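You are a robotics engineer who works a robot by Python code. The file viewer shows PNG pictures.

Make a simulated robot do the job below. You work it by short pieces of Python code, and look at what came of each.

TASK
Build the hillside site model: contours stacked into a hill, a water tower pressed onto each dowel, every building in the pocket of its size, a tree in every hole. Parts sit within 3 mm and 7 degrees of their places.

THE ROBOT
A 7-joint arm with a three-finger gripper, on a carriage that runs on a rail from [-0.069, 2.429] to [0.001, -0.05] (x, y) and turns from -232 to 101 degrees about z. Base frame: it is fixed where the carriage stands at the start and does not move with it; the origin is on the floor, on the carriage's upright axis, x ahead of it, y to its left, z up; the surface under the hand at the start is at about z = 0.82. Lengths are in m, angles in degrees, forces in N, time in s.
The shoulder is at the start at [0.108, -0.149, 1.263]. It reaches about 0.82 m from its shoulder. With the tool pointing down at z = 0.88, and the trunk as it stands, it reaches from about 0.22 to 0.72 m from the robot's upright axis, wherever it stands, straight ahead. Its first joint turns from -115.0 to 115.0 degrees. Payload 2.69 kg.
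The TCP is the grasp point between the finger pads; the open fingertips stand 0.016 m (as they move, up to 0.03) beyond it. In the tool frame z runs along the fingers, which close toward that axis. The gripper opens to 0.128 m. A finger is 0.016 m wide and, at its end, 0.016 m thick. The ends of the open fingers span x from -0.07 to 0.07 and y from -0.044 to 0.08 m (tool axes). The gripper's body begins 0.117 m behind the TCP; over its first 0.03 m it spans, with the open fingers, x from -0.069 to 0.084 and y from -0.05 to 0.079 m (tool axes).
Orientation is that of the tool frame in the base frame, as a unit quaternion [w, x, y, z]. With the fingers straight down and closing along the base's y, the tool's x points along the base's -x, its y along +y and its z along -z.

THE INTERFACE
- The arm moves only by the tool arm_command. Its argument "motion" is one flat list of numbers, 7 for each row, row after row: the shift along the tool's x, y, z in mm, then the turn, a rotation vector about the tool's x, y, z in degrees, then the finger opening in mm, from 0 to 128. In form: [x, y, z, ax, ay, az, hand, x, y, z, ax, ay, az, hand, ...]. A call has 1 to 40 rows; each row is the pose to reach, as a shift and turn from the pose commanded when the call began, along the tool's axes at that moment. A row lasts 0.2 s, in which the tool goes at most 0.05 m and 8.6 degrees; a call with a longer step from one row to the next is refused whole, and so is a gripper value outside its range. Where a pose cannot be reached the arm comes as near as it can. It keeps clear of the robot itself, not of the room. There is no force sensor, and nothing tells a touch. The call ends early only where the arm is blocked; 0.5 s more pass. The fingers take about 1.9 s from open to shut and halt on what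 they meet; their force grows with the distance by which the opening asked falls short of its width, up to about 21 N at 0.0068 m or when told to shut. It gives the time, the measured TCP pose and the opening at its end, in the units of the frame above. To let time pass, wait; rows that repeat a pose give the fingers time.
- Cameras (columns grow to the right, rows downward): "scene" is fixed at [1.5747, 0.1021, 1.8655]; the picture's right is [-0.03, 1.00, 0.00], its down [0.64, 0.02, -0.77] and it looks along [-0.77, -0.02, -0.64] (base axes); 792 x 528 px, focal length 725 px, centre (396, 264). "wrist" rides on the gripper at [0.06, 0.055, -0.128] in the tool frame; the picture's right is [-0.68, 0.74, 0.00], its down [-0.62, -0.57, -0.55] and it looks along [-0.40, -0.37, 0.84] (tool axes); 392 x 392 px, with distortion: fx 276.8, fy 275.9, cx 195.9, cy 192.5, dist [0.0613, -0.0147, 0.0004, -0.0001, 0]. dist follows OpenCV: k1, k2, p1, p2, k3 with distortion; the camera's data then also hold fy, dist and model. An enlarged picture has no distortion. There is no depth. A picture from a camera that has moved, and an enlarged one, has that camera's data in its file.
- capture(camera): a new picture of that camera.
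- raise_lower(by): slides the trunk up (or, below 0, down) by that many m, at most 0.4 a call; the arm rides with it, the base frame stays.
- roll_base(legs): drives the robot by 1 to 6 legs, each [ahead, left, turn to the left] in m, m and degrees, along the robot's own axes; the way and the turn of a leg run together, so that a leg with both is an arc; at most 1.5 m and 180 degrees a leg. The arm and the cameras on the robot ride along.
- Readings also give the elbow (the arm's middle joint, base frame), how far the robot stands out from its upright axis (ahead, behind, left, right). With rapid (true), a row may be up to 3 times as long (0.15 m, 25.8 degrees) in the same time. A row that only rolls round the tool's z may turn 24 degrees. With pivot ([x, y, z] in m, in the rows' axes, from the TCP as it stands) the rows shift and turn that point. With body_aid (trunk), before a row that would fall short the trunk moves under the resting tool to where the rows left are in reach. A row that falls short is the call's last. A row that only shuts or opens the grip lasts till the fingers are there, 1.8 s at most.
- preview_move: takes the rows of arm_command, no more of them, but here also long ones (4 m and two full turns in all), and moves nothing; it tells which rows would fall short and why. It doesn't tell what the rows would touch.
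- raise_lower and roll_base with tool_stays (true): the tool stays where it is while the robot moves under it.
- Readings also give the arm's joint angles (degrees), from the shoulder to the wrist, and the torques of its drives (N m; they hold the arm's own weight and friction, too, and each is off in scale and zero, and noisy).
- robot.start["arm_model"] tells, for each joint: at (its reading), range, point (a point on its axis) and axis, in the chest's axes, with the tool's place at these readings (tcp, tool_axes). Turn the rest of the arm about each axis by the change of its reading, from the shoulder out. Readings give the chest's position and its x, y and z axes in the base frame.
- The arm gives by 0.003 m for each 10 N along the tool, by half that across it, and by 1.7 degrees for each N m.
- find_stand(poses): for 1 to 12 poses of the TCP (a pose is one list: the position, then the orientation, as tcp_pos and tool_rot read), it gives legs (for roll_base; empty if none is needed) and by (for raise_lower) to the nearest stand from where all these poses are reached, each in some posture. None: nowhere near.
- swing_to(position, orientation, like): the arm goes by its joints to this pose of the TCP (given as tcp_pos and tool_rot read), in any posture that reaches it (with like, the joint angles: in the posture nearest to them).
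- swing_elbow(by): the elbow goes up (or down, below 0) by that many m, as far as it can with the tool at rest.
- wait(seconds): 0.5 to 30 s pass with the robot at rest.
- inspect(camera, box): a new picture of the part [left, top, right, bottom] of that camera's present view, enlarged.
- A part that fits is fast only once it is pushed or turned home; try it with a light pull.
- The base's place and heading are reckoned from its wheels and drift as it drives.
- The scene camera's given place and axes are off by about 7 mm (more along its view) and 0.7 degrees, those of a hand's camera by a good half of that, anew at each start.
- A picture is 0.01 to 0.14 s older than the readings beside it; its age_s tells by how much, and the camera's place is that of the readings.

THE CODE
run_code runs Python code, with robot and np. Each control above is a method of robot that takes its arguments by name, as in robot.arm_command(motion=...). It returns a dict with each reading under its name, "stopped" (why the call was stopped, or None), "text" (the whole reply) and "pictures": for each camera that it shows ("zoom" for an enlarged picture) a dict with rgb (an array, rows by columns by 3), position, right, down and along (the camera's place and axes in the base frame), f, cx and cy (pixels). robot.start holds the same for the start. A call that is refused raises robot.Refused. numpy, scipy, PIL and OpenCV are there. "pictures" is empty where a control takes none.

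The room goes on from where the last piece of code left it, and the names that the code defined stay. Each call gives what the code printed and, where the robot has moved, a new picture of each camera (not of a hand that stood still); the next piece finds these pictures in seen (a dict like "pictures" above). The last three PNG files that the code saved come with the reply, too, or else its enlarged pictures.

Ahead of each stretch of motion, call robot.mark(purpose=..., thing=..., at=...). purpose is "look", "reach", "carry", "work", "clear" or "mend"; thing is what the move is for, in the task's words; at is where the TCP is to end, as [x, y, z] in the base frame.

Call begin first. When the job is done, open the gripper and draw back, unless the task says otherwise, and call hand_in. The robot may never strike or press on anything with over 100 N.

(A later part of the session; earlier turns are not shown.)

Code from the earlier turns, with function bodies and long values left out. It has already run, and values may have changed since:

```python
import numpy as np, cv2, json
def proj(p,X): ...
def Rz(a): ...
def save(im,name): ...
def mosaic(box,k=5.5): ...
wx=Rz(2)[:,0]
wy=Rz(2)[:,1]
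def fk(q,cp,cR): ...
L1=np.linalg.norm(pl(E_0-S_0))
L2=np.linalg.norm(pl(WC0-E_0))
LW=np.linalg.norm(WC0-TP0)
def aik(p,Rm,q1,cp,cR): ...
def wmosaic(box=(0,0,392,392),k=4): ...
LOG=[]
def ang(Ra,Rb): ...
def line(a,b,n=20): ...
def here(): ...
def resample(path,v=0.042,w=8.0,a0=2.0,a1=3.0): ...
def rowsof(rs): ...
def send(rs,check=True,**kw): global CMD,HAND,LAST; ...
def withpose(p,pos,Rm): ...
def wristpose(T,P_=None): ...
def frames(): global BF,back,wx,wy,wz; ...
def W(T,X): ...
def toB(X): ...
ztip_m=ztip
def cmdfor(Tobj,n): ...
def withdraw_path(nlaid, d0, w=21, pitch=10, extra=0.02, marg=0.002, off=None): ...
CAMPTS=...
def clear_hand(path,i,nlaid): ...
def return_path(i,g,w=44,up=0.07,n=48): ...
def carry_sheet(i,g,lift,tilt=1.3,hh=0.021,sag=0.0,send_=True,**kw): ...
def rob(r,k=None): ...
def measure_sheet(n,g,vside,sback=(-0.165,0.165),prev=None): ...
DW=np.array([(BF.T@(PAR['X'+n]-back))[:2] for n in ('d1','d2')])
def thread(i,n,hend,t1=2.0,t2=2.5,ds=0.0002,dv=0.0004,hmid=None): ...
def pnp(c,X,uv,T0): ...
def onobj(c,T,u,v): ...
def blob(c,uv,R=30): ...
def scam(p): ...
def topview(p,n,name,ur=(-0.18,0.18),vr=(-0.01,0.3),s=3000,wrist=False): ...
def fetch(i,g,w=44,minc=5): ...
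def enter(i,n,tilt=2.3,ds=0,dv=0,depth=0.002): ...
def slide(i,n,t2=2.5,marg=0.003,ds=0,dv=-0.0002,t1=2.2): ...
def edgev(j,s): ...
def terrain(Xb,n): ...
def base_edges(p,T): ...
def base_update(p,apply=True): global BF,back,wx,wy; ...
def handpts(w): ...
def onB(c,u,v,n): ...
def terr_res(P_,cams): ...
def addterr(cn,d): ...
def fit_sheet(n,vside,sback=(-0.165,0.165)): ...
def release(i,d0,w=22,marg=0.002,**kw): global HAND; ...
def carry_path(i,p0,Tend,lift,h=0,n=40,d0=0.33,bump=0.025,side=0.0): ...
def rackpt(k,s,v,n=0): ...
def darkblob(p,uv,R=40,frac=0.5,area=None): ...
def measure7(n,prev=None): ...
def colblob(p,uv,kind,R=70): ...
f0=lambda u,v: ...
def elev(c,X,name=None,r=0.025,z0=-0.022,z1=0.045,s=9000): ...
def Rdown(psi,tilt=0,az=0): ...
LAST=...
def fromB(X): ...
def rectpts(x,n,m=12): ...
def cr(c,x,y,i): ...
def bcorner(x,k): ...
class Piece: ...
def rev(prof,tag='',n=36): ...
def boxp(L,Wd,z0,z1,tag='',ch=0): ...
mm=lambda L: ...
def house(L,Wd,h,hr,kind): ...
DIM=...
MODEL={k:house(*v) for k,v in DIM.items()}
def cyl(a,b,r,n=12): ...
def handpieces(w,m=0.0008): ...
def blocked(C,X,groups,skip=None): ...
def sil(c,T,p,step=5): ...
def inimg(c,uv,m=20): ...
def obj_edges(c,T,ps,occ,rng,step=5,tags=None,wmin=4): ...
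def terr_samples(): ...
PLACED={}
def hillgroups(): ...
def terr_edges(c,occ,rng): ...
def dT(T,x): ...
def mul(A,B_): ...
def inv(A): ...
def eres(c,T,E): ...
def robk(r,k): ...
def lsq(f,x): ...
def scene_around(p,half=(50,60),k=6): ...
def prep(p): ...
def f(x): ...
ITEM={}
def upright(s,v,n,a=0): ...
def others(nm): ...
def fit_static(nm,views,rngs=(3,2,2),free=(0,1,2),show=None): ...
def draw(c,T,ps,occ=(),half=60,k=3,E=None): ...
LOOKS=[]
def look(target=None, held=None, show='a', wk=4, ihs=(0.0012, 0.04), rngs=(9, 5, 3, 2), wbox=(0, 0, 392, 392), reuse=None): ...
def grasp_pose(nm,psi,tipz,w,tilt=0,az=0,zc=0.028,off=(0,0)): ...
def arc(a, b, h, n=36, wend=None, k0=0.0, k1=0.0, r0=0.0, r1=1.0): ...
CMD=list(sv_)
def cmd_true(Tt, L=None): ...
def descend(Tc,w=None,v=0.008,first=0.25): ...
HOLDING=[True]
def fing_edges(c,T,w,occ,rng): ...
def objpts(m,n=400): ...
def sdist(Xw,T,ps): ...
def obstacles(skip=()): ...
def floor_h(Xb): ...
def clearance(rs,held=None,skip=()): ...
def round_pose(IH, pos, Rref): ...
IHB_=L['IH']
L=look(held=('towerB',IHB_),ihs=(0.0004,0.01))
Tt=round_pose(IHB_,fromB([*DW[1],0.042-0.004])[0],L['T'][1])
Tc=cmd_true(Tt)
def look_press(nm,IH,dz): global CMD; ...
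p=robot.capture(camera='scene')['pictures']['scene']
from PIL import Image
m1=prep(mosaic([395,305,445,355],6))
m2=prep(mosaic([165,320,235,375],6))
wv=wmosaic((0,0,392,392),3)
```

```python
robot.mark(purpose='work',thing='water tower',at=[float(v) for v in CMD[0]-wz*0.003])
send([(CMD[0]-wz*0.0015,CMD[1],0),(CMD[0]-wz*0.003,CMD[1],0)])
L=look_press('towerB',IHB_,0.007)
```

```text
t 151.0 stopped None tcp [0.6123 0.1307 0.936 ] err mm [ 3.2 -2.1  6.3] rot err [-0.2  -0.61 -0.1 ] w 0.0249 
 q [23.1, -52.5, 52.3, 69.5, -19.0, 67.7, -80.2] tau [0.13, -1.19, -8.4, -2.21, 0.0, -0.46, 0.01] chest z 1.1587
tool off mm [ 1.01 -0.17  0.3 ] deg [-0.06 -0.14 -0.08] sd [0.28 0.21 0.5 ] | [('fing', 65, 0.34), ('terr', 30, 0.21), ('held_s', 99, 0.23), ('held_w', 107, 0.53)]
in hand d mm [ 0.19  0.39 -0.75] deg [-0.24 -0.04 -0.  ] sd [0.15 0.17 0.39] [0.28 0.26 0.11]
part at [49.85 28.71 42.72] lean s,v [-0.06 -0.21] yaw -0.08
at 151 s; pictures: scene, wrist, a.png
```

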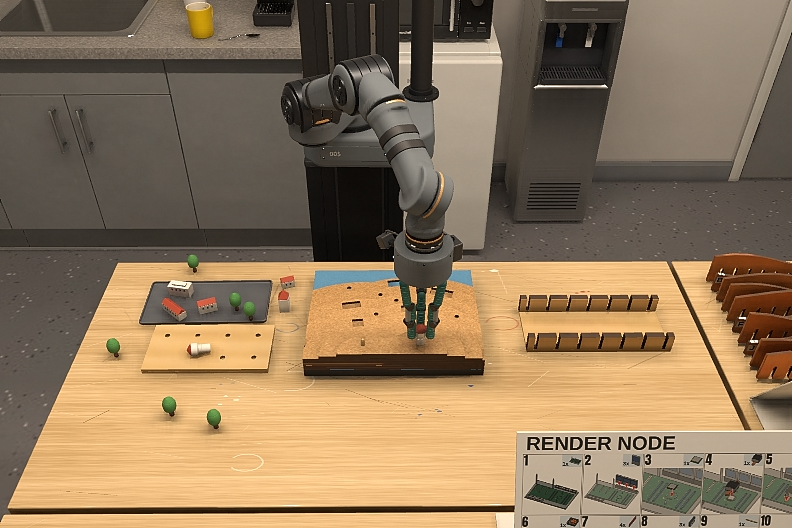

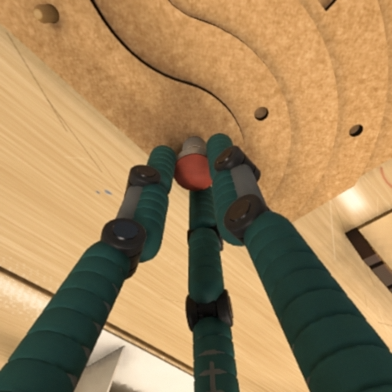

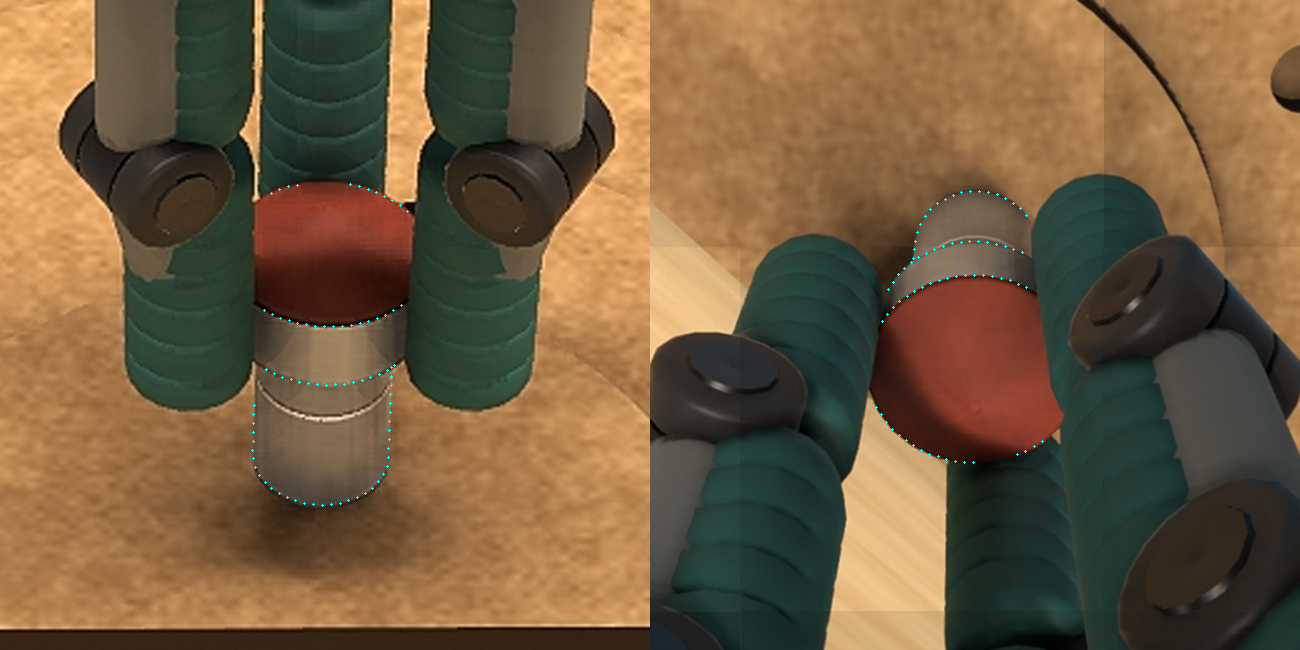

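```python
robot.mark(purpose='work',thing='water tower',at=[float(v) for v in CMD[0]+wz*0.009])
p0=CMD[0].copy()
send([(p0+wz*0.004,CMD[1],0),(p0+wz*0.0075,CMD[1],0),(p0+wz*0.009,CMD[1],0)])
L=look_press('towerB',IHB_,-0.002)
```

```text
t 152.1 stopped None tcp [0.611  0.131  0.9379] err mm [ 1.9 -1.8 -0.8] rot err [-0.12 -0.36 -0.1 ] w 0.0249 
 q [23.1, -52.5, 51.9, 69.9, -19.1, 67.9, -80.2] tau [0.46, -1.46, -16.93, -5.6, 0.05, -0.3, -0.07] chest z 1.159
tool off mm [ 0.75 -0.01  0.87] deg [-0.02 -0.06 -0.08] sd [0.28 0.21 0.5 ] | [('fing', 60, 0.34), ('terr', 30, 0.27), ('held_s', 99, 0.34), ('held_w', 107, 0.49)]
in hand d mm [ 0.22  0.44 -0.89] deg [-0.18 -0.07  0.  ] sd [0.15 0.17 0.39] [0.28 0.26 0.11]
part at [50.06 29.07 43.44] lean s,v [-0.13 -0.23] yaw -0.08
at 152 s; pictures: scene, wrist, a.png
```

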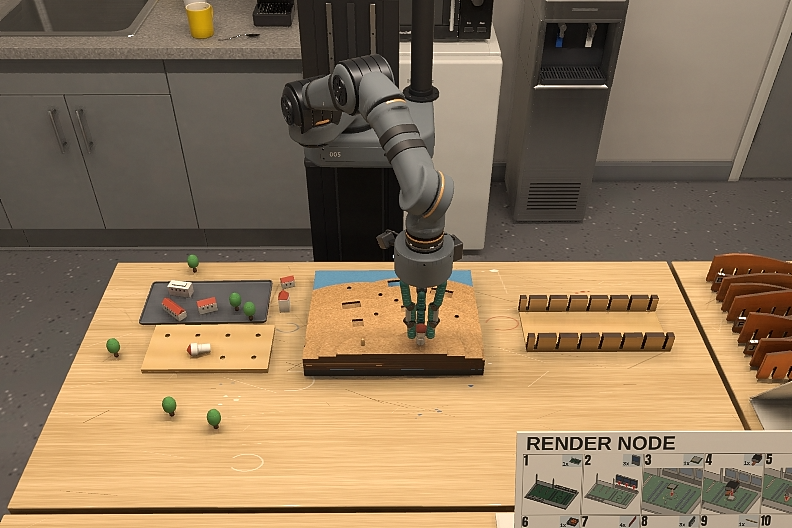

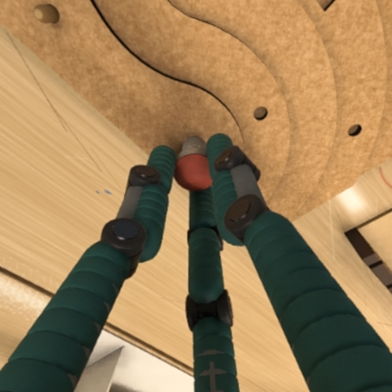

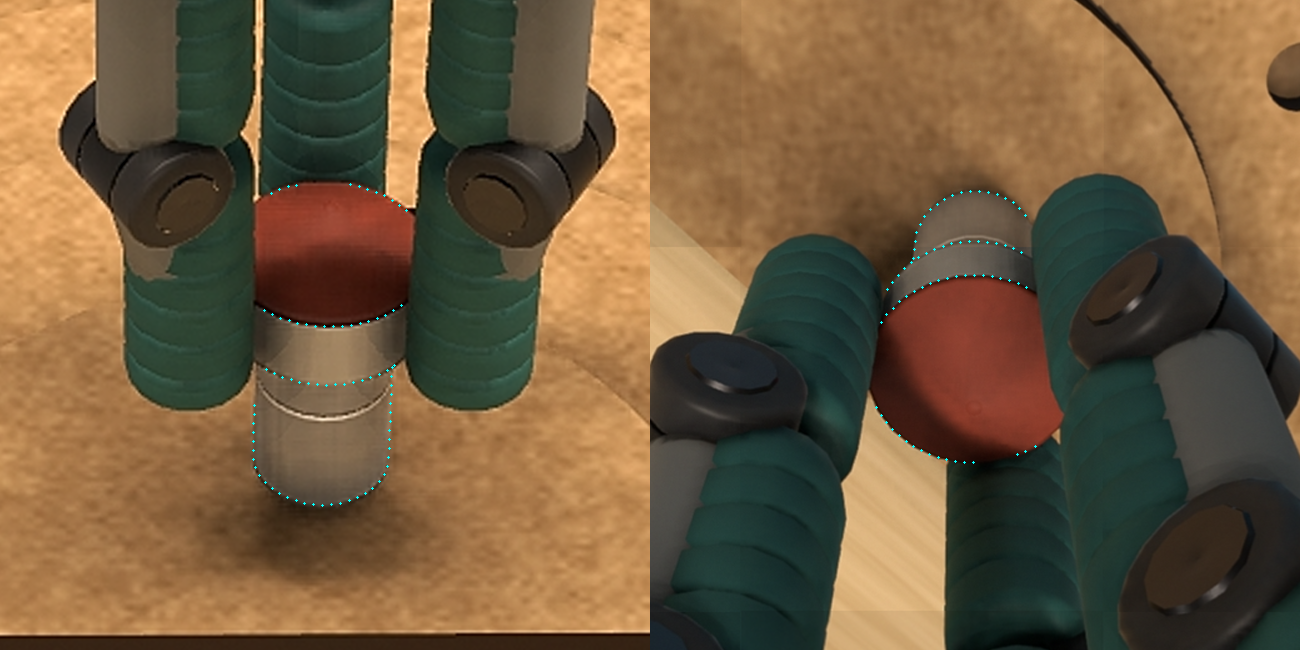

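```python
m3=prep(mosaic([395,305,445,355],6))
def shift(a,b,box,rng=12):
    l,t,r,bb=box;A=cv2.cvtColor(a,cv2.COLOR_RGB2GRAY).astype(np.float32);B=cv2.cvtColor(b,cv2.COLOR_RGB2GRAY).astype(np.float32)
    R=cv2.matchTemplate(B[t-rng:bb+rng,l-rng:r+rng],A[t:bb,l:r],cv2.TM_CCOEFF_NORMED);j,i=np.unravel_index(R.argmax(),R.shape)
    f=lambda m,c,p:0.5*(m-p)/(m-2*c+p)
    return np.array([i-rng+f(*R[j,i-1:i+2]),j-rng+f(*R[j-1:j+2,i])]),R.max()
for nm,bx in [('stem',(130,195,176,250)),('roof',(132,120,182,180)),('finger',(45,90,120,210)),('edge',(20,270,280,287))]:
    try: print(nm,shift(m1['rgb'],m3['rgb'],bx,rng=10))
    except Exception as e: print(nm,e)
print('mm/px',np.linalg.norm(scam(m3)['position']-CMD[0])/m3['f']*1000)
save(cv2.resize(np.hstack([m1['rgb'][90:290,70:240],m3['rgb'][90:290,70:240]]),None,fx=4,fy=4,interpolation=cv2.INTER_CUBIC),'a')
for c,l in LOG[-9:]: print(np.round(c[0],4),l['tcp_pos'],l['joint torques'],l['chest position'][2])
```

```text
stem (array([ 0.8637, -2.3275]), np.float32(0.8788986))
roof (array([ 0.8205, -2.2265]), np.float32(0.9724607))
finger (array([ 0.9542, -2.2608]), np.float32(0.9855474))
edge (array([ 0.0337, -0.0913]), np.float32(0.9924836))
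mm/px 0.30616434116140673
[ 0.5848 -0.223   0.8855] [0.5878, -0.2253, 0.8849] [0.59, -0.44, -16.11, -5.14, -0.04, 0.04, -0.09] 1.1649
[ 0.6552 -0.1622  0.9067] [0.66, -0.1628, 0.906] [0.83, -1.21, -17.43, -5.18, -0.07, -0.12, -0.04] 1.1651
[ 0.654  -0.1632  0.8742] [0.6583, -0.1663, 0.8724] [0.02, -0.72, -17.42, -5.31, -0.05, -0.13, -0.08] 1.1651
[ 0.6551 -0.1611  0.8744] [0.6577, -0.163, 0.8739] [-0.11, -0.32, -17.1, -5.47, -0.12, 0.03, -0.08] 1.1648
[0.6091 0.1326 0.9585] [0.6121, 0.1303, 0.957] [0.63, -0.97, -16.29, -5.31, -0.01, -0.12, -0.09] 1.16
[0.6091 0.1331 0.9479] [0.6125, 0.1297, 0.9475] [0.25, -0.46, -15.95, -5.82, -0.08, -0.06, -0.07] 1.16
[0.6091 0.1328 0.9327] [0.6123, 0.1307, 0.936] [0.47, -1.2, -11.48, -3.26, -0.04, -0.41, 0.0] 1.1604
[0.6091 0.1328 0.9297] [0.6123, 0.1307, 0.936] [0.13, -1.19, -8.4, -2.21, 0.0, -0.46, 0.01] 1.1587
[0.6091 0.1328 0.9387] [0.611, 0.131, 0.9379] [0.46, -1.46, -16.93, -5.6, 0.05, -0.3, -0.07] 1.159
at 152 s; pictures: a.png
```

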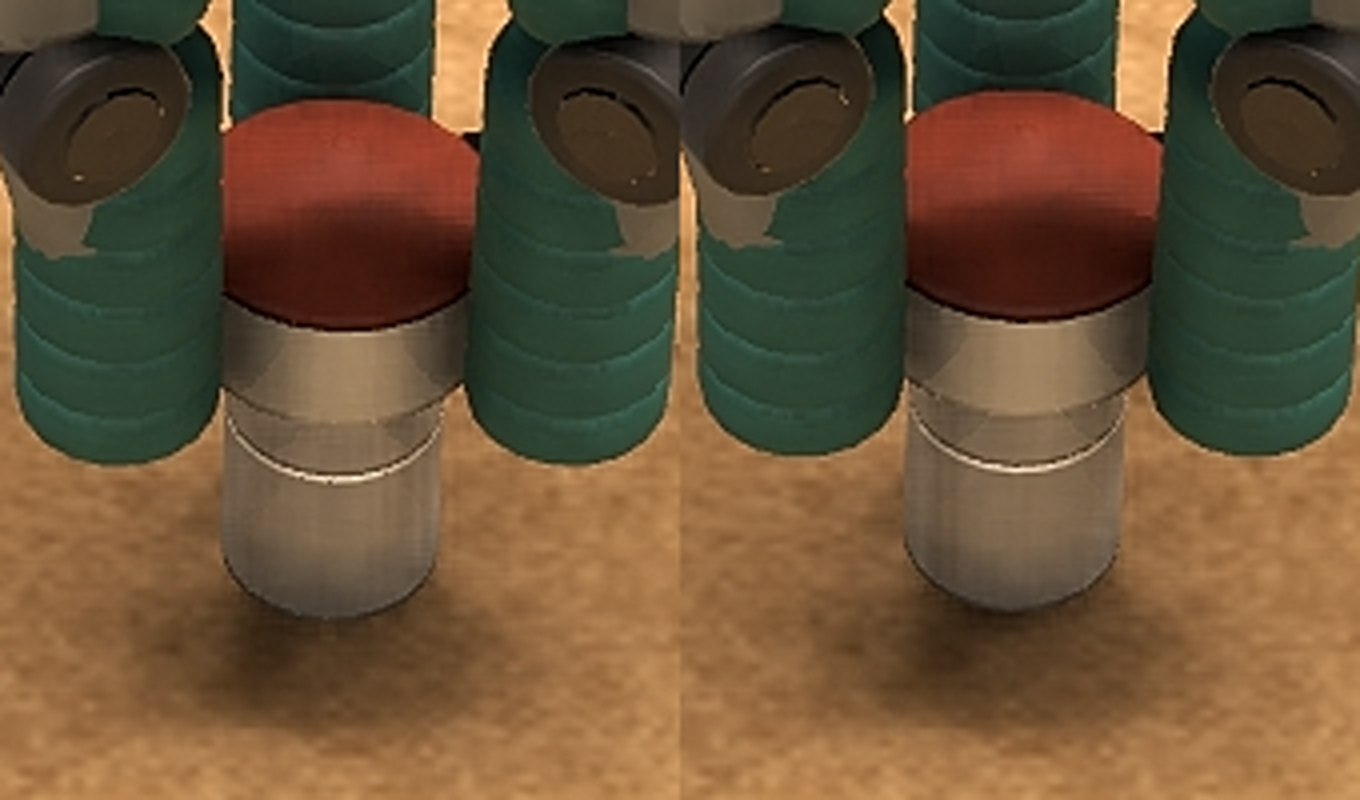

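```python
robot.mark(purpose='work',thing='water tower',at=[float(v) for v in CMD[0]+wz*0.002])
send([(CMD[0]+wz*0.002,CMD[1],0)])
m4=prep(mosaic([395,305,445,355],6))
for nm,bx in [('stem',(130,195,176,250)),('roof',(132,120,182,180)),('finger',(45,90,120,210)),('edge',(20,270,280,287))]:
    print(nm,shift(m1['rgb'],m4['rgb'],bx,rng=11))
save(cv2.resize(np.hstack([m1['rgb'][90:290,70:240],m4['rgb'][90:290,70:240]]),None,fx=4,fy=4,interpolation=cv2.INTER_CUBIC),'a')
```

```text
t 152.5 stopped None tcp [0.611 0.131 0.938] err mm [ 1.9 -1.8 -2.7] rot err [-0.12 -0.36 -0.1 ] w 0.0249 
 q [23.1, -52.5, 51.8, 70.0, -19.0, 67.9, -80.2] tau [-0.18, -0.19, -19.19, -6.65, -0.24, -0.08, -0.09] chest z 1.1598
stem (array([ 0.8695, -2.3644]), np.float32(0.87022316))
roof (array([ 0.8113, -2.2629]), np.float32(0.9694025))
finger (array([ 0.8502, -2.1288]), np.float32(0.9851524))
edge (array([ 0.0154, -0.0938]), np.float32(0.99136174))
at 153 s; pictures: scene, wrist, a.png
```

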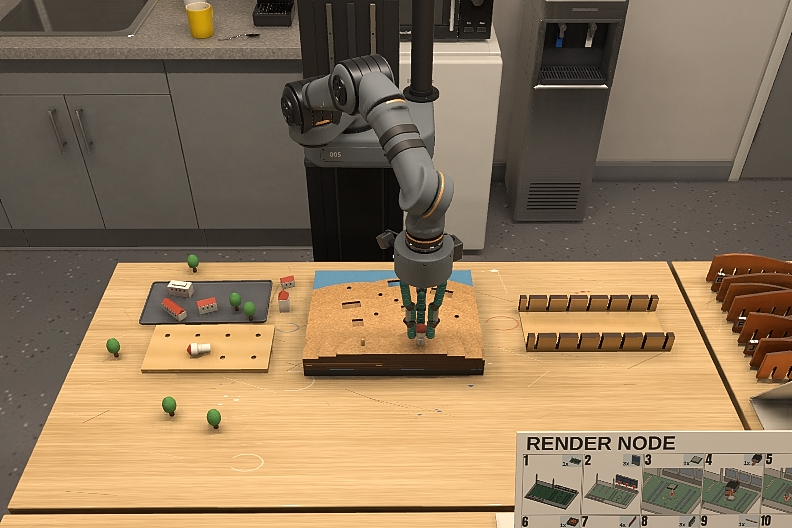

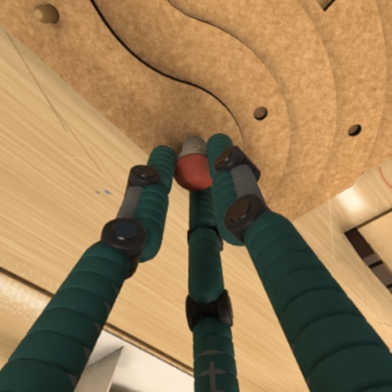

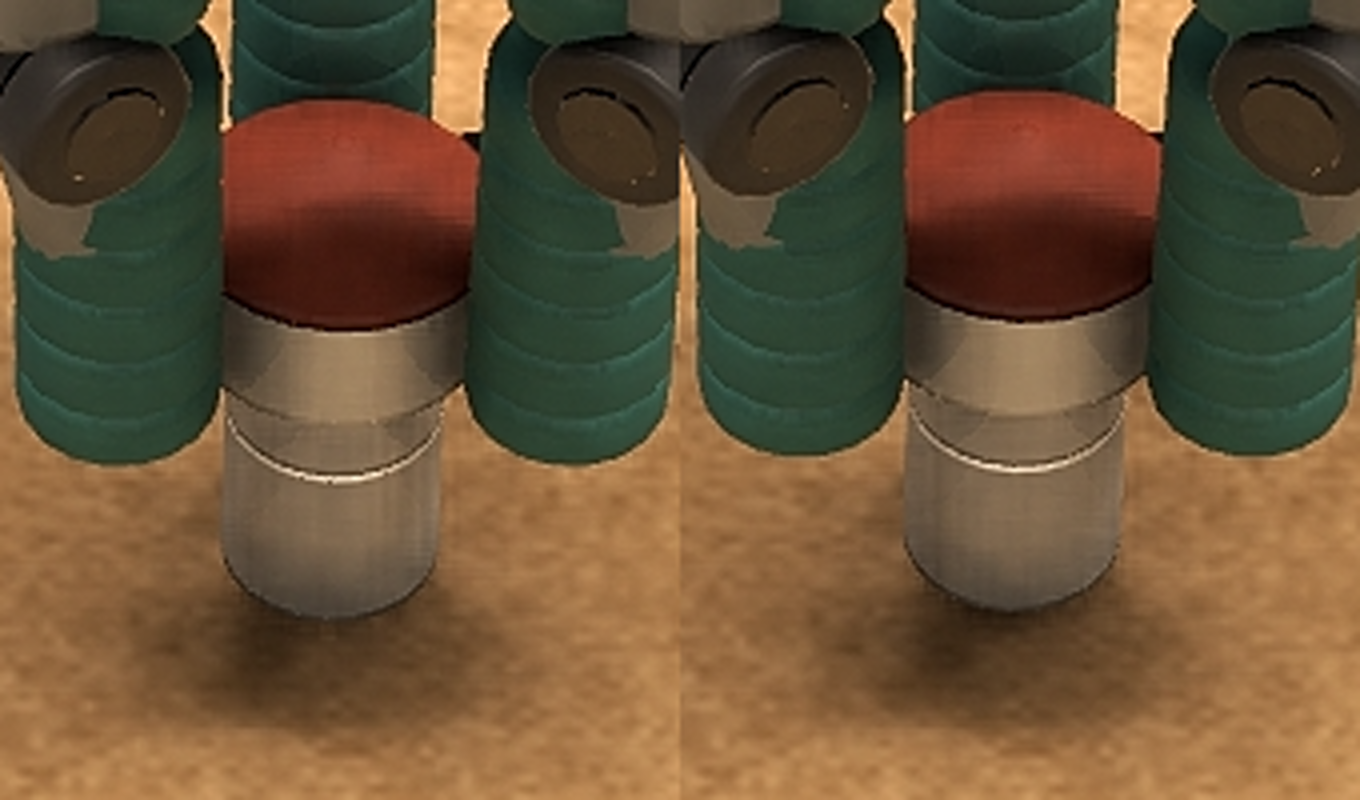

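```python
print(np.round(CAMPTS*1000))
# fit lying tower: params s,v,azimuth,slope
def lying(x):
    s,v,az,sl,dn=x
    ax=np.array([np.cos(az)*np.cos(sl),np.sin(az)*np.cos(sl),np.sin(sl)])
    xx=np.cross([0,0,1],ax);xx/=np.linalg.norm(xx);Rl=np.stack([xx,np.cross(ax,xx),ax],1)
    low=max(0.0085*np.cos(sl),0.012*np.cos(sl)-0.025*np.sin(sl),0.0126*np.cos(sl)-0.0357*np.sin(sl))
    return fromB([s,v,-0.0078+low+dn])[0],BF@Rl
b0=toB(np.array([0.585,-0.268,0.84]))[0]
x=np.array([b0[0],b0[1],np.pi,np.radians(7),0]);c=scam(m2);x0=x.copy()
for rng in (16,12,8,5,3,2,2):
    E=obj_edges(c,lying(x),MODEL['tower'],[],rng,step=3)
    s=lsq(lambda x:np.concatenate([robk(eres(c,lying(x),E),max(0.7,rng/3)),(x-x0)/np.array([.02,.02,.5,.05,.0003])]),x);x=s.x
print(np.round(x[:2]*1000,1),np.degrees(x[2:4]),x[4],len(E[0]),np.median(np.abs(eres(c,lying(x),E))),np.sqrt(np.diag(np.linalg.inv(s.jac.T@s.jac))))
XL=x.copy();TA=lying(x);print(TA)
save(draw(c,TA,MODEL['tower'],half=100,k=5),'a')
mh=prep(mosaic([365,205,475,305],6));ch=scam(mh);im=cv2.resize(mh['rgb'],None,fx=2,fy=2,interpolation=cv2.INTER_CUBIC)
Tn=(CMD[0]-wz*0.003,CMD[1])
for uv in proj(ch,W(Tn,np.vstack([handpts(0.025),CAMPTS])))*2: cv2.circle(im,(int(uv[0]),int(uv[1])),2,(0,255,255),-1)
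save(im,'b')
```

```text
[[  38.   33. -148.]
 [  38.   33. -116.]
 [  38.   77. -148.]
 [  38.   77. -116.]
 [  82.   33. -148.]
 [  82.   33. -116.]
 [  82.   77. -148.]
 [  82.   77. -116.]
 [ -69.  -15. -117.]
 [ -69.  -15. -160.]
 [ -69.   30. -117.]
 [ -69.   30. -160.]]
[-354.7   57.5] [208.8444  29.6699] -1.6606591945377304e-05 105 0.35008838270461473 [0.0003 0.0003 0.0112 0.0069 0.0003]
(array([ 0.5922, -0.2726,  0.8392]), array([[ 0.8625, -0.2513,  0.4393],
       [ 0.5061,  0.4247, -0.7507],
       [ 0.0021,  0.8698,  0.4935]]))
at 153 s; pictures: a.png, b.png
```

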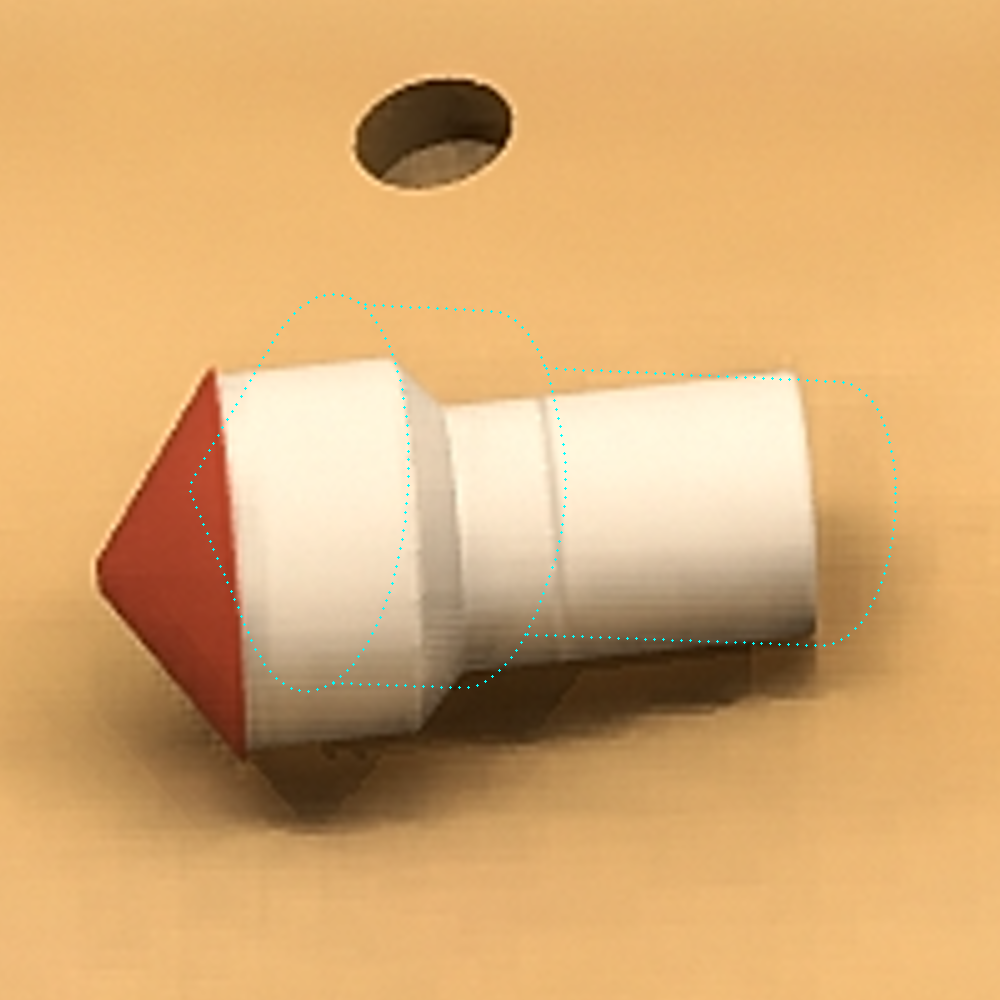

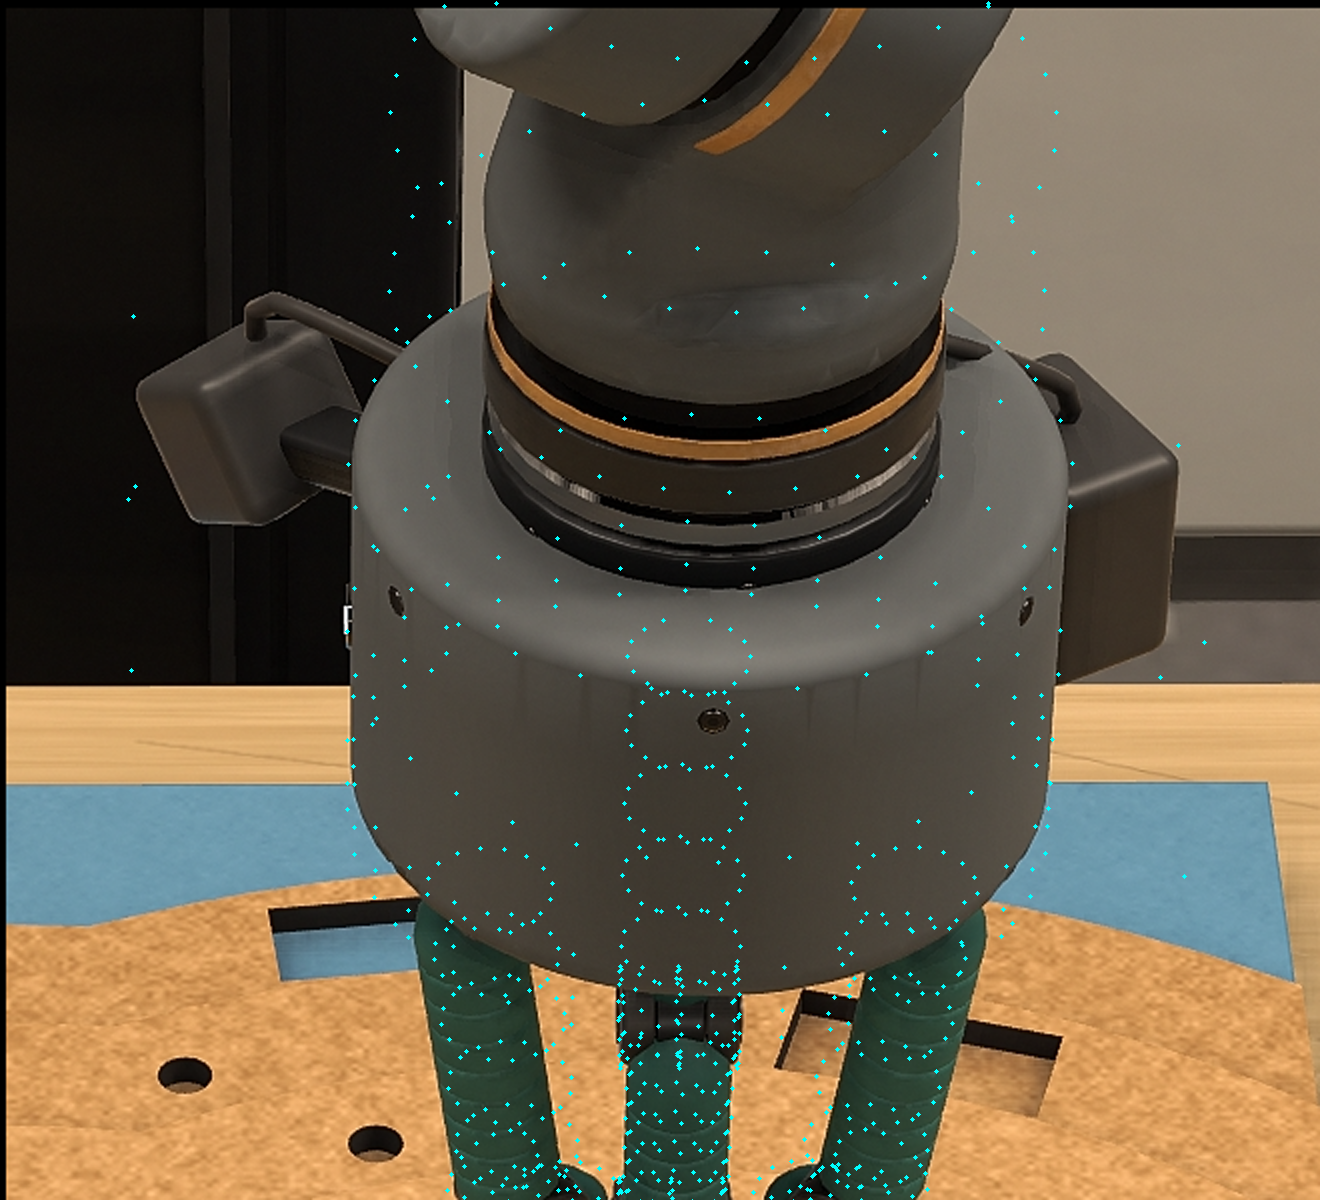

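```python
def backproj(c,uv,n):
    d=c['along']+c['right']*(uv[0]-c['cx'])/c['f']+c['down']*(uv[1]-c['cy'])/c['f']
    o=toB(c['position'])[0];db=BF.T@d;t=(n-o[2])/db[2];return o+t*db
c=scam(m2);A=backproj(c,(387/3,540/3),-0.0078+0.0145);B_=backproj(c,(808/3,500/3),-0.0078+0.0084);print(A,B_,np.linalg.norm(A-B_))
x=np.array([B_[0],B_[1],np.arctan2(A[1]-B_[1],A[0]-B_[0]),np.radians(7),0]);x0=x.copy()
for rng in (5,4,3,2,2):
    E=obj_edges(c,lying(x),MODEL['tower'],[],rng,step=3)
    s=lsq(lambda x:np.concatenate([robk(eres(c,lying(x),E),max(0.7,rng/3)),(x-x0)/np.array([.02,.02,.5,.03,.0003])]),x);x=s.x
print(np.round(x[:2]*1000,1),np.degrees(x[2:4]),x[4],len(E[0]),np.median(np.abs(eres(c,lying(x),E))),np.sqrt(np.diag(np.linalg.inv(s.jac.T@s.jac))))
XL=x.copy();TA=lying(x);print(TA)
save(draw(c,TA,MODEL['tower'],half=100,k=5),'a')
print(wx,wy,wz,BF)
print(robot.start['arm_model'])
```

```text
[-0.3987  0.046   0.0067] [-0.3569  0.0575  0.0006] 0.043721006066344346
[-356.7   57.5] [-163.6886    8.037 ] 5.8324712528202496e-05 161 0.19521157028477612 [0.0001 0.0003 0.0061 0.0059 0.0003]
(array([ 0.5923, -0.2746,  0.8403]), array([[ 0.9517, -0.0438,  0.3037],
       [ 0.3069,  0.1305, -0.9428],
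       [ 0.0016,  0.9905,  0.1376]]))
[0.9996 0.0272 0.0009] [-0.0272  0.9996  0.0026] [-0.0009 -0.0026  1.    ] [[-0.0272 -0.9996 -0.0009]
 [ 0.9996 -0.0272 -0.0026]
 [ 0.0026 -0.0009  1.    ]]
{'at': [72.22, -56.18, 4.38, 121.45, -17.16, 63.43, -33.21], 'range': [[-112.0, 112.0], [-135.0, 135.0], [-18.0, 155.0], [2.0, 147.0], [-164.0, 164.0], [-164.0, 164.0], [-172.0, 172.0]], 'point': [[0.06, 0.0, -0.1], [0.108, -0.1495, -0.02], [0.108, -0.1495, 0.0], [0.1627, -0.1652, 0.2837], [0.2405, -0.1876, 0.2685], [0.364, -0.2231, 0.1757], [0.3641, -0.2231, 0.1057]], 'axis': [[0.0, 0.0, -1.0], [0.0, 0.0, -1.0], [0.2762, 0.9611, 0.0], [0.2762, 0.9611, 0.0], [0.7792, -0.224, -0.5854], [0.4746, 0.7245, -0.4999], [0.0002, 0.0002, -1.0]], 'slides': [False, False, False, False, False, False, False], 'tcp': [0.3641, -0.223, -0.1043], 'tool_axes': [[-1.0, 0.0002, -0.0002], [0.0002, 1.0, 0.0002], [0.0002, 0.0002, -1.0]]}
at 153 s; pictures: a.png
```

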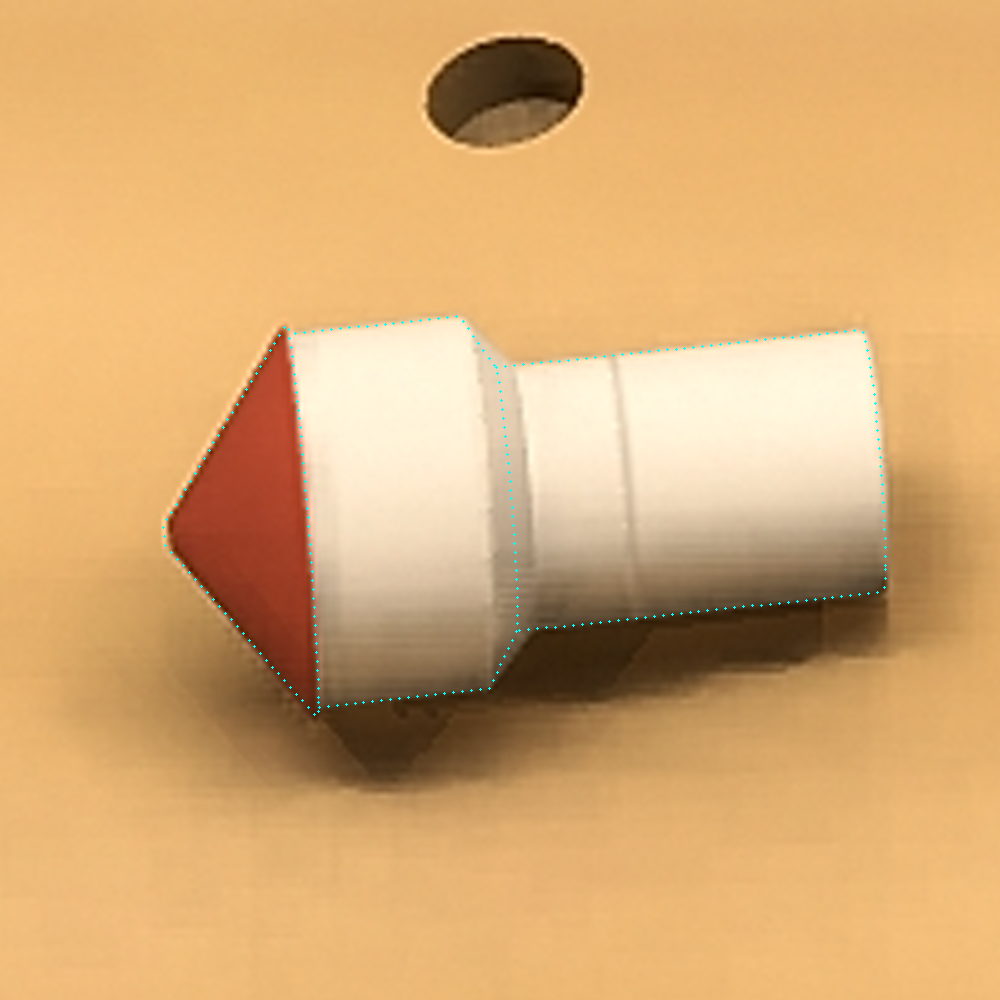

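```python
ITEM['towerA']=('tower',TA)
cp=np.array(LAST['chest position']);cR=np.array(LAST['chest axes']).T
print(L1,L2,LW,fk(LAST['joint angles'],cp,cR)[0])
def lying_grasp(TA,rel=12,tipn=-0.0048,w=0.0266,hc=0.031):
    ax=TA[1][:,2];hor=ax-wz*(ax@wz);hor/=np.linalg.norm(hor);sl=np.degrees(np.arcsin(ax@wz));azr=np.degrees(np.arctan2(hor@wy,hor@wx))
    # tool z leans toward the tower's foot by (rel - sl)
    Rm=Rdown(azr-120,rel-sl,azr+180);cen=TA[0]+ax*hc
    z=Rm[:,2];p=cen-z*(ztip_m(w)-0.010)
    low=toB(W((p,Rm),handpts(w)))[:,2].min();p=p+z*(low-tipn)/(-z@wz)
    return p,Rm
for rel in (8,12):
    G=lying_grasp(TA,rel);IHA=mul(inv(G),TA)
    print('rel',rel,'z.ax',np.degrees(np.arcsin(-G[1][:,2]@TA[1][:,2])).round(1),'apex in tool',np.round(W(IHA,[0,0,0.0442])[0]*1000,1),'rim',np.round(W(IHA,[0,0,0.025])[0]*1000,1),'tip',ztip_m(0.0266))
    print([np.round(q) for q in aik(*G,LAST['joint angles'][0],cp,cR)])
    def place_pose(IH,a,n):
        # tower upright on d1, tool pointing toward azimuth a
        zt=IH[1].T@np.array([0,0,1.]);cur=np.arctan2(zt[1],zt[0]);To=(fromB([*DW[0],n])[0],np.stack([wx,wy,wz],1)@Rz(a-np.degrees(cur)))
        return mul(To,inv(IH))
    for a in (-45,-30,-15,0,15,30,45):
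        P=place_pose(IHA,a,0.042);X=toB(W(P,np.vstack([handpts(0.027),CAMPTS])));h=X[:,2]-floor_h(X);Xt=W(inv(P),fromB(X[h.argmin()]))[0]
        X2=toB(W(P,np.vstack([handpts(0.045)])));h2=X2[:,2]-floor_h(X2)
        print(a,'rot',round(ang(G[1],P[1])),'floor',round(h.min()*1000,1),np.round(Xt*1000),round(h2.min()*1000,1),'box',np.round(h[-4:]*1000),[[np.round(q).astype(int).tolist() for q in aik(*P,q1,cp,cR)] for q1 in (25,)])
```

```text
0.2893514633858701 0.23566522731099834 0.28000003571428345 [0.6115 0.1306 0.9366]
rel 8 z.ax 8.0 apex in tool [11.3 -6.5 18.8] rim [-5.1  3.  21.4] tip 0.03039236838680391
[array([  23.,    5.,   57.,   79., -166.,  -51.,   88.]), array([  23.,    5.,   57.,   79.,  -13.,   51., -119.])]
-45 rot 86 floor -11.9 [ -69.   30. -117.] 6.0 box [  4.  22. -12.   0.] [[[25, -84, 81, 83, 137, -103, -133], [25, -84, 81, 83, -108, 103, -18]]]
-30 rot 91 floor -5.9 [ -69.   30. -117.] 7.1 box [10. 28. -6.  6.] [[[25, -85, 77, 106, 119, -99, -116], [25, -85, 77, 106, -122, 99, 3]]]
-15 rot 98 floor 0.1 [ -69.   30. -117.] 7.1 box [16. 28.  0. 12.] [[[25, -83, 78, 124, 105, -109, -94], [25, -83, 78, 124, -145, 109, 16]]]
0 rot 106 floor 0.1 [ -69.   30. -117.] 7.1 box [22. 34.  0. 12.] [[[25, -71, 84, 136, 104, -143, -65], [25, -71, 84, 136, 171, 143, 2]]]
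15 rot 115 floor 0.1 [ -69.   30. -117.] 7.1 box [22. 40.  0. 12.] [[]]
30 rot 124 floor 0.1 [ -69.   30. -117.] 7.1 box [22. 34.  0. 12.] [[[25, -15, 84, 137, 15, -148, -118], [25, -15, 84, 137, 75, 148, -58]]]
45 rot 135 floor 0.1 [ -69.   30. -117.] 7.1 box [22. 34.  0. 44.] [[[25, -2, 79, 125, -32, -111, -136], [25, -2, 79, 125, 76, 111, -28]]]
rel 12 z.ax 12.0 apex in tool [11.2 -6.5 19.6] rim [-5.1  2.9 23.6] tip 0.03039236838680391
[array([  23.,    7.,   59.,   73., -160.,  -60.,   86.]), array([  23.,    7.,   59.,   73.,  -12.,   60., -126.])]
-45 rot 86 floor -1.1 [ -69.   30. -117.] 7.3 box [21. 36. -1. 14.] [[[25, -84, 77, 87, 135, -98, -136], [25, -84, 77, 87, -105, 98, -16]]]
-30 rot 91 floor 4.9 [ -69.   30. -117.] 7.3 box [21. 42.  5. 20.] [[[25, -85, 73, 110, 116, -93, -119], [25, -85, 73, 110, -120, 93, 5]]]
-15 rot 98 floor 10.9 [ -69.   30. -117.] 7.3 box [27. 42. 11. 26.] [[[25, -82, 74, 128, 100, -104, -97], [25, -82, 74, 128, -145, 103, 18]]]
0 rot 106 floor 10.9 [ -69.   30. -117.] 7.3 box [33. 48. 11. 32.] [[[25, -70, 79, 140, 96, -136, -71], [25, -70, 79, 140, 174, 136, 6]]]
15 rot 115 floor 10.9 [ -69.   30. -117.] 7.3 box [33. 54. 11. 32.] [[]]
30 rot 124 floor 10.9 [ -69.   30. -117.] 7.3 box [33. 54. 11. 32.] [[[25, -15, 80, 141, 11, -140, -123], [25, -15, 80, 141, 83, 140, -51]]]
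45 rot 135 floor 10.9 [ -69.   30. -117.] 7.3 box [33. 54. 11. 58.] [[[25, -2, 74, 129, -33, -105, -138], [25, -2, 74, 129, 80, 105, -24]]]
at 153 s; pictures: none, as the robot has not moved
```

```python
G=lying_grasp(TA,12,tipn=-0.0056);IHA=mul(inv(G),TA)
def jpath(rs,q1s):
    prev=None;out=[]
    for (p,Rm,*_),q1 in zip(rs,q1s):
        S=[q for q in aik(p,Rm,q1,cp,cR) if q[5]>0]
        out.append(np.round(S[0]).astype(int).tolist() if S else None)
    return out
for a in (-15,-25):
    P=place_pose(IHA,a,0.042+0.0215)
    pa=arc((G[0],G[1],0),P,1.0,n=14,r0=0.15,r1=0.9)
    print(a)
    for q,r in zip(jpath(pa,np.linspace(25,25,len(pa))),pa):print('  ',q,np.round(toB(r[0])[0]*1000))
print([ (np.round(c[0],3),l['joint angles']) for c,l in LOG[-14:-8]])
```

```text
-15
   [25, 4, 54, 73, -14, 65, -126] [-386.   48.   68.]
   [25, 3, 50, 73, -16, 70, -127] [-380.   48.   98.]
   [25, 1, 45, 78, -16, 68, -125] [-364.   48.  120.]
   [25, -3, 37, 91, -14, 56, -119] [-339.   48.  135.]
   [25, -10, 28, 107, -16, 39, -107] [-305.   47.  145.]
   [25, -20, 21, 122, -38, 22, -75] [-264.   47.  151.]
   [25, -34, 19, 135, -102, 24, -7] [-220.   46.  154.]
   [25, -49, 24, 143, -129, 45, 17] [-176.   46.  154.]
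   [25, -63, 34, 146, -137, 67, 22] [-135.   45.  152.]
   [25, -73, 45, 144, -141, 83, 22] [-101.   45.  148.]
   [25, -78, 55, 141, -143, 95, 19] [-76.  45. 141.]
   [25, -81, 62, 137, -144, 101, 17] [-60.  45. 132.]
   [25, -82, 65, 134, -144, 102, 16] [-54.  44. 118.]
   [25, -82, 69, 131, -144, 103, 17] [-53.  44.  99.]
-25
   [25, 4, 54, 73, -14, 65, -126] [-386.   48.   68.]
   [25, 3, 50, 73, -16, 70, -127] [-380.   48.   98.]
   [25, 1, 45, 78, -16, 68, -125] [-364.   48.  120.]
   [25, -4, 37, 90, -15, 57, -118] [-339.   48.  135.]
   [25, -11, 29, 105, -19, 41, -104] [-304.   47.  145.]
   [25, -22, 22, 120, -41, 27, -70] [-263.   47.  151.]
   [25, -37, 21, 131, -88, 29, -18] [-218.   46.  154.]
   [25, -53, 26, 137, -112, 46, 6] [-174.   45.  154.]
   [25, -66, 35, 137, -120, 64, 13] [-132.   45.  152.]
   [25, -76, 46, 134, -123, 78, 13] [-98.  44. 148.]
   [25, -81, 55, 129, -125, 88, 11] [-73.  44. 141.]
   [25, -84, 61, 125, -127, 93, 9] [-57.  43. 132.]
   [25, -84, 64, 122, -127, 94, 8] [-50.  43. 118.]
   [25, -84, 68, 119, -127, 95, 9] [-49.  43.  99.]
[(array([0.563, 0.124, 0.902]), [63.5, -12.0, 77.2, 114.0, 96.7, 103.5, -131.9]), (array([0.563, 0.125, 0.899]), [63.5, -12.0, 77.8, 113.6, 96.6, 103.8, -132.1]), (array([0.529, 0.124, 0.905]), [67.2, -11.5, 76.9, 118.6, 91.7, 106.0, -137.1]), (array([0.56 , 0.262, 0.985]), [56.6, -45.3, 41.9, 79.7, -18.8, 68.2, -121.0]), (array([ 0.585, -0.223,  0.885]), [55.9, -48.1, 53.8, 81.5, -13.8, 51.7, -112.4]), (array([ 0.655, -0.162,  0.907]), [40.3, -37.1, 58.9, 64.0, -18.3, 67.0, -112.9])]
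at 153 s; pictures: none, as the robot has not moved
```

```python
ITEM.pop('towerB');PLACED['towerB']=('tower',upright(*DW[1],0.0423));HOLDING[0]=False
p0=CMD[0]-wz*0.0035
robot.mark(purpose='clear',thing='water tower',at=[float(v) for v in p0+wz*0.04])
send([(p0,CMD[1],0),(p0,CMD[1],46)],check=False)
Hv=(G[0]-G[1][:,2]*0.036,G[1])
path=line(here(),(p0+wz*0.03,CMD[1],46),6)+arc((p0+wz*0.03,CMD[1],46),Hv,1.0,wend=48,r0=0.05,r1=0.8)
vs=[0.012]*6+[0.042]*26+[0.03,0.026,0.022,0.02,0.018,0.016,0.014,0.012,0.012,0.012]
RS=resample(path,v=vs,a0=1.5,a1=2);print(len(RS));_=clearance(RS)
print(robot.preview_move(motion=rowsof(RS))['text'])
```

```text
t 153.4 stopped None tcp [0.612  0.1299 0.9367] err mm [ 2.9 -2.9 -0.5] rot err [-0.12 -0.36 -0.1 ] w 0.0456 
 q [23.0, -52.4, 52.0, 69.9, -19.0, 67.8, -80.3] tau [0.13, -0.81, -16.29, -5.3, -0.11, -0.06, -0.03] chest z 1.16
21
hand-obj [(5, 'towerB'), (9, 'towerB'), (14, 'towerB'), 31, 43, 50, 69, 70, 91, 86, 61, 41, 38, 30, 26, 24, (19, 'towerA'), (15, 'towerA'), (11, 'towerA'), (9, 'towerA'), (9, 'towerA')]
hand-floor [28, 39, 50, 73, 80, 82, 84, 85, 90, 105, 128, 124, 117, 109, 98, 85, 72, 61, 49, 40, 38]
every row is in reach
at 153 s; pictures: scene, wrist
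```

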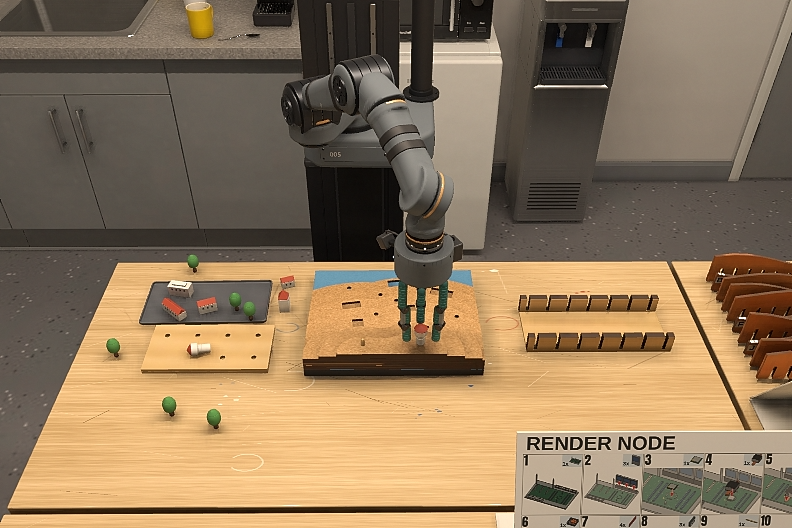

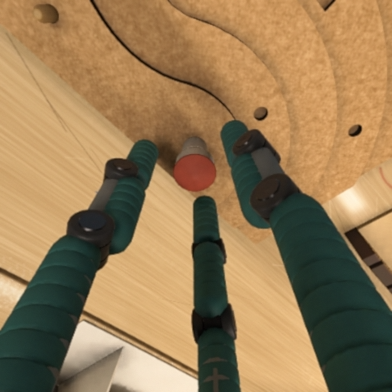

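```python
robot.mark(purpose='mend',thing='water tower (lying on its side)',at=[float(v) for v in G[0]])
send(RS)
def refit_lying(L):
    global XL,TA
    cw=withpose(L['wv'],*wristpose(L['T']));hp=handpieces(L['w']);x=XL.copy();x0=x.copy()
    for rng in (5,3,2):
        E=obj_edges(cw,lying(x),MODEL['tower'],[(L['T'],hp)],rng,step=4)
        s=lsq(lambda x:np.concatenate([robk(eres(cw,lying(x),E),0.7),(x-x0)/np.array([.002,.002,.05,.005,.0002])]),x);x=s.x
    print('wrist says d',np.round((x-XL)[:2]*1000,2),np.degrees((x-XL)[2:4]).round(2),len(E[0]))
LOOKS.clear();L=look(target='towerA');refit_lying(L)
```

```text
t 157.9 stopped None tcp [ 0.6065 -0.3097  0.9027] err mm [ 3.6 -1.9  0.7] rot err [-0.47 -0.15  0.18] w 0.0476 
 q [48.9, -27.8, 58.6, 64.5, -15.8, 69.4, -119.9] tau [0.83, -1.13, -16.79, -5.02, 0.05, -0.04, 0.01] chest z 1.1612
tool off mm [ 0.48 -0.09  1.02] deg [-0.09 -0.07  0.12] sd [0.26 0.15 0.27] | [('fing', 80, 0.23), ('tray1', 1, 0.89), ('tray2', 18, 0.69), ('far2', 50, 0.4), ('towerA', 48, 0.45)]
target in tool mm [-2.55  1.99 59.23]
wrist says d [-0.23  0.55] [0.58 0.12] 176
at 158 s; pictures: scene, wrist, a.png
```

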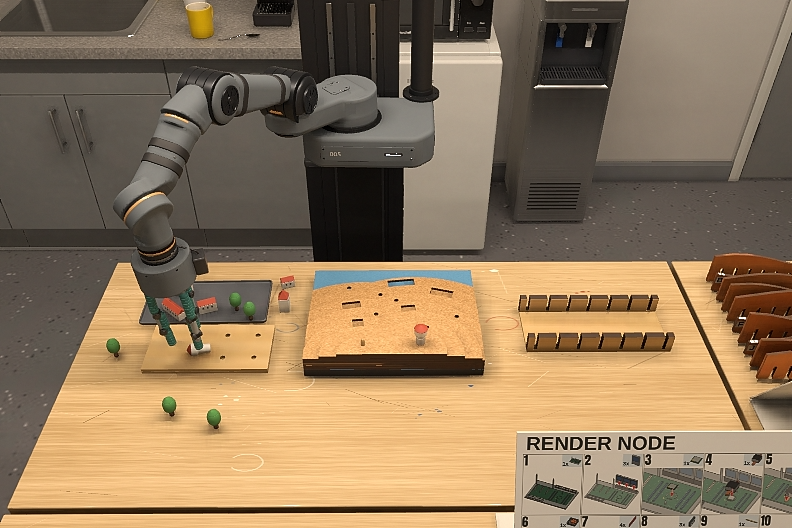

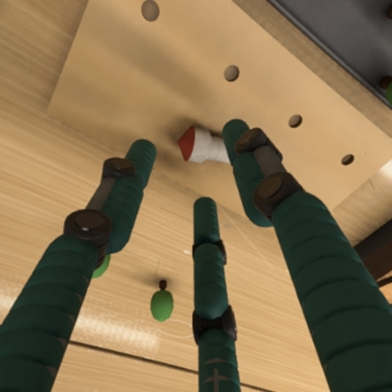

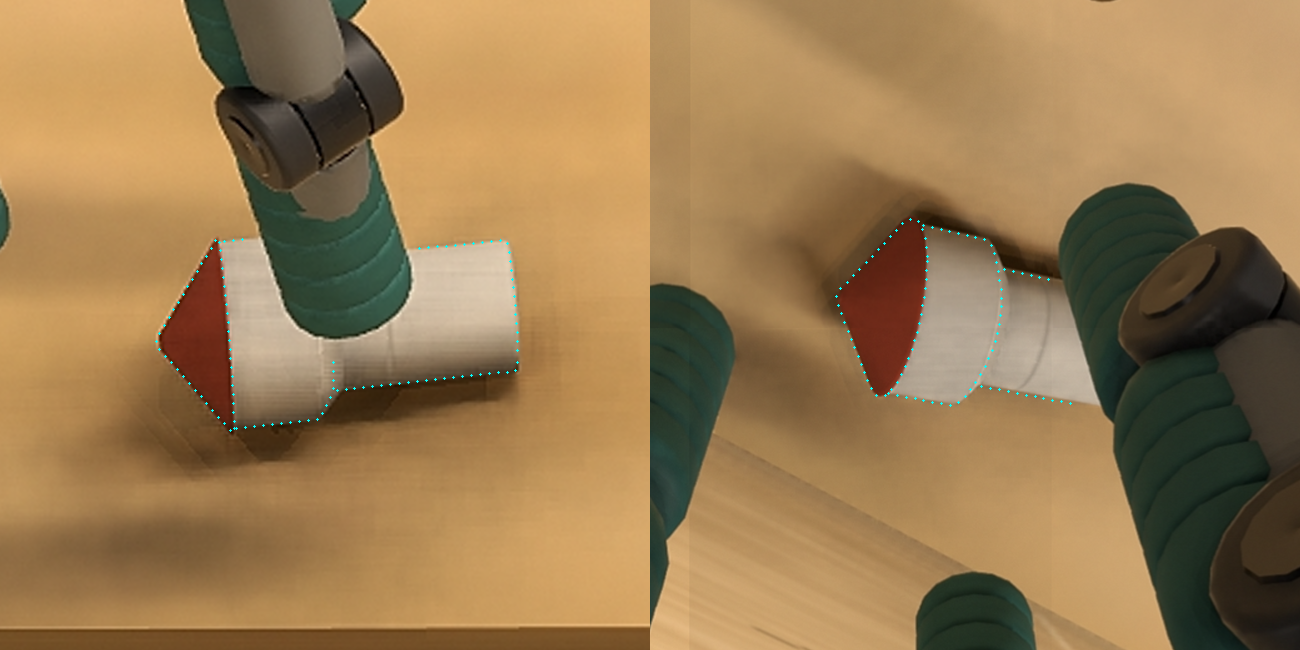

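```python
Gc=cmd_true((G[0]+wz*0.0005,G[1]))
descend(Gc,w=42,v=0.008)
L=look(target='towerA');refit_lying(L)
print('err to G in tool',np.round(G[1].T@(L['T'][0]-G[0])*1000,2),'tip n',toB(W(L['T'],handpts(L['w'])))[:,2].min())
```

```text
6 rows
t 159.8 stopped None tcp [ 0.605  -0.3068  0.8666] err mm [ 3.3 -1.6  1.1] rot err [-0.13 -0.01 -0.02] w 0.0429 
 q [49.1, -28.0, 62.9, 65.0, -13.4, 64.1, -118.3] tau [0.44, -0.54, -17.07, -5.26, -0.04, 0.11, -0.07] chest z 1.1612
tool off mm [0.24 0.51 0.56] deg [ 0.04 -0.04 -0.14] sd [0.24 0.13 0.25] | [('fing', 78, 0.29), ('far2', 58, 0.46), ('towerA', 57, 0.42)]
target in tool mm [-1.96  1.1  22.2 ]
wrist says d [-0.29  0.79] [0.91 0.06] 197
err to G in tool [-0.53  0.36  0.01] tip n -0.006214445606600708
at 160 s; pictures: scene, wrist, a.png
```

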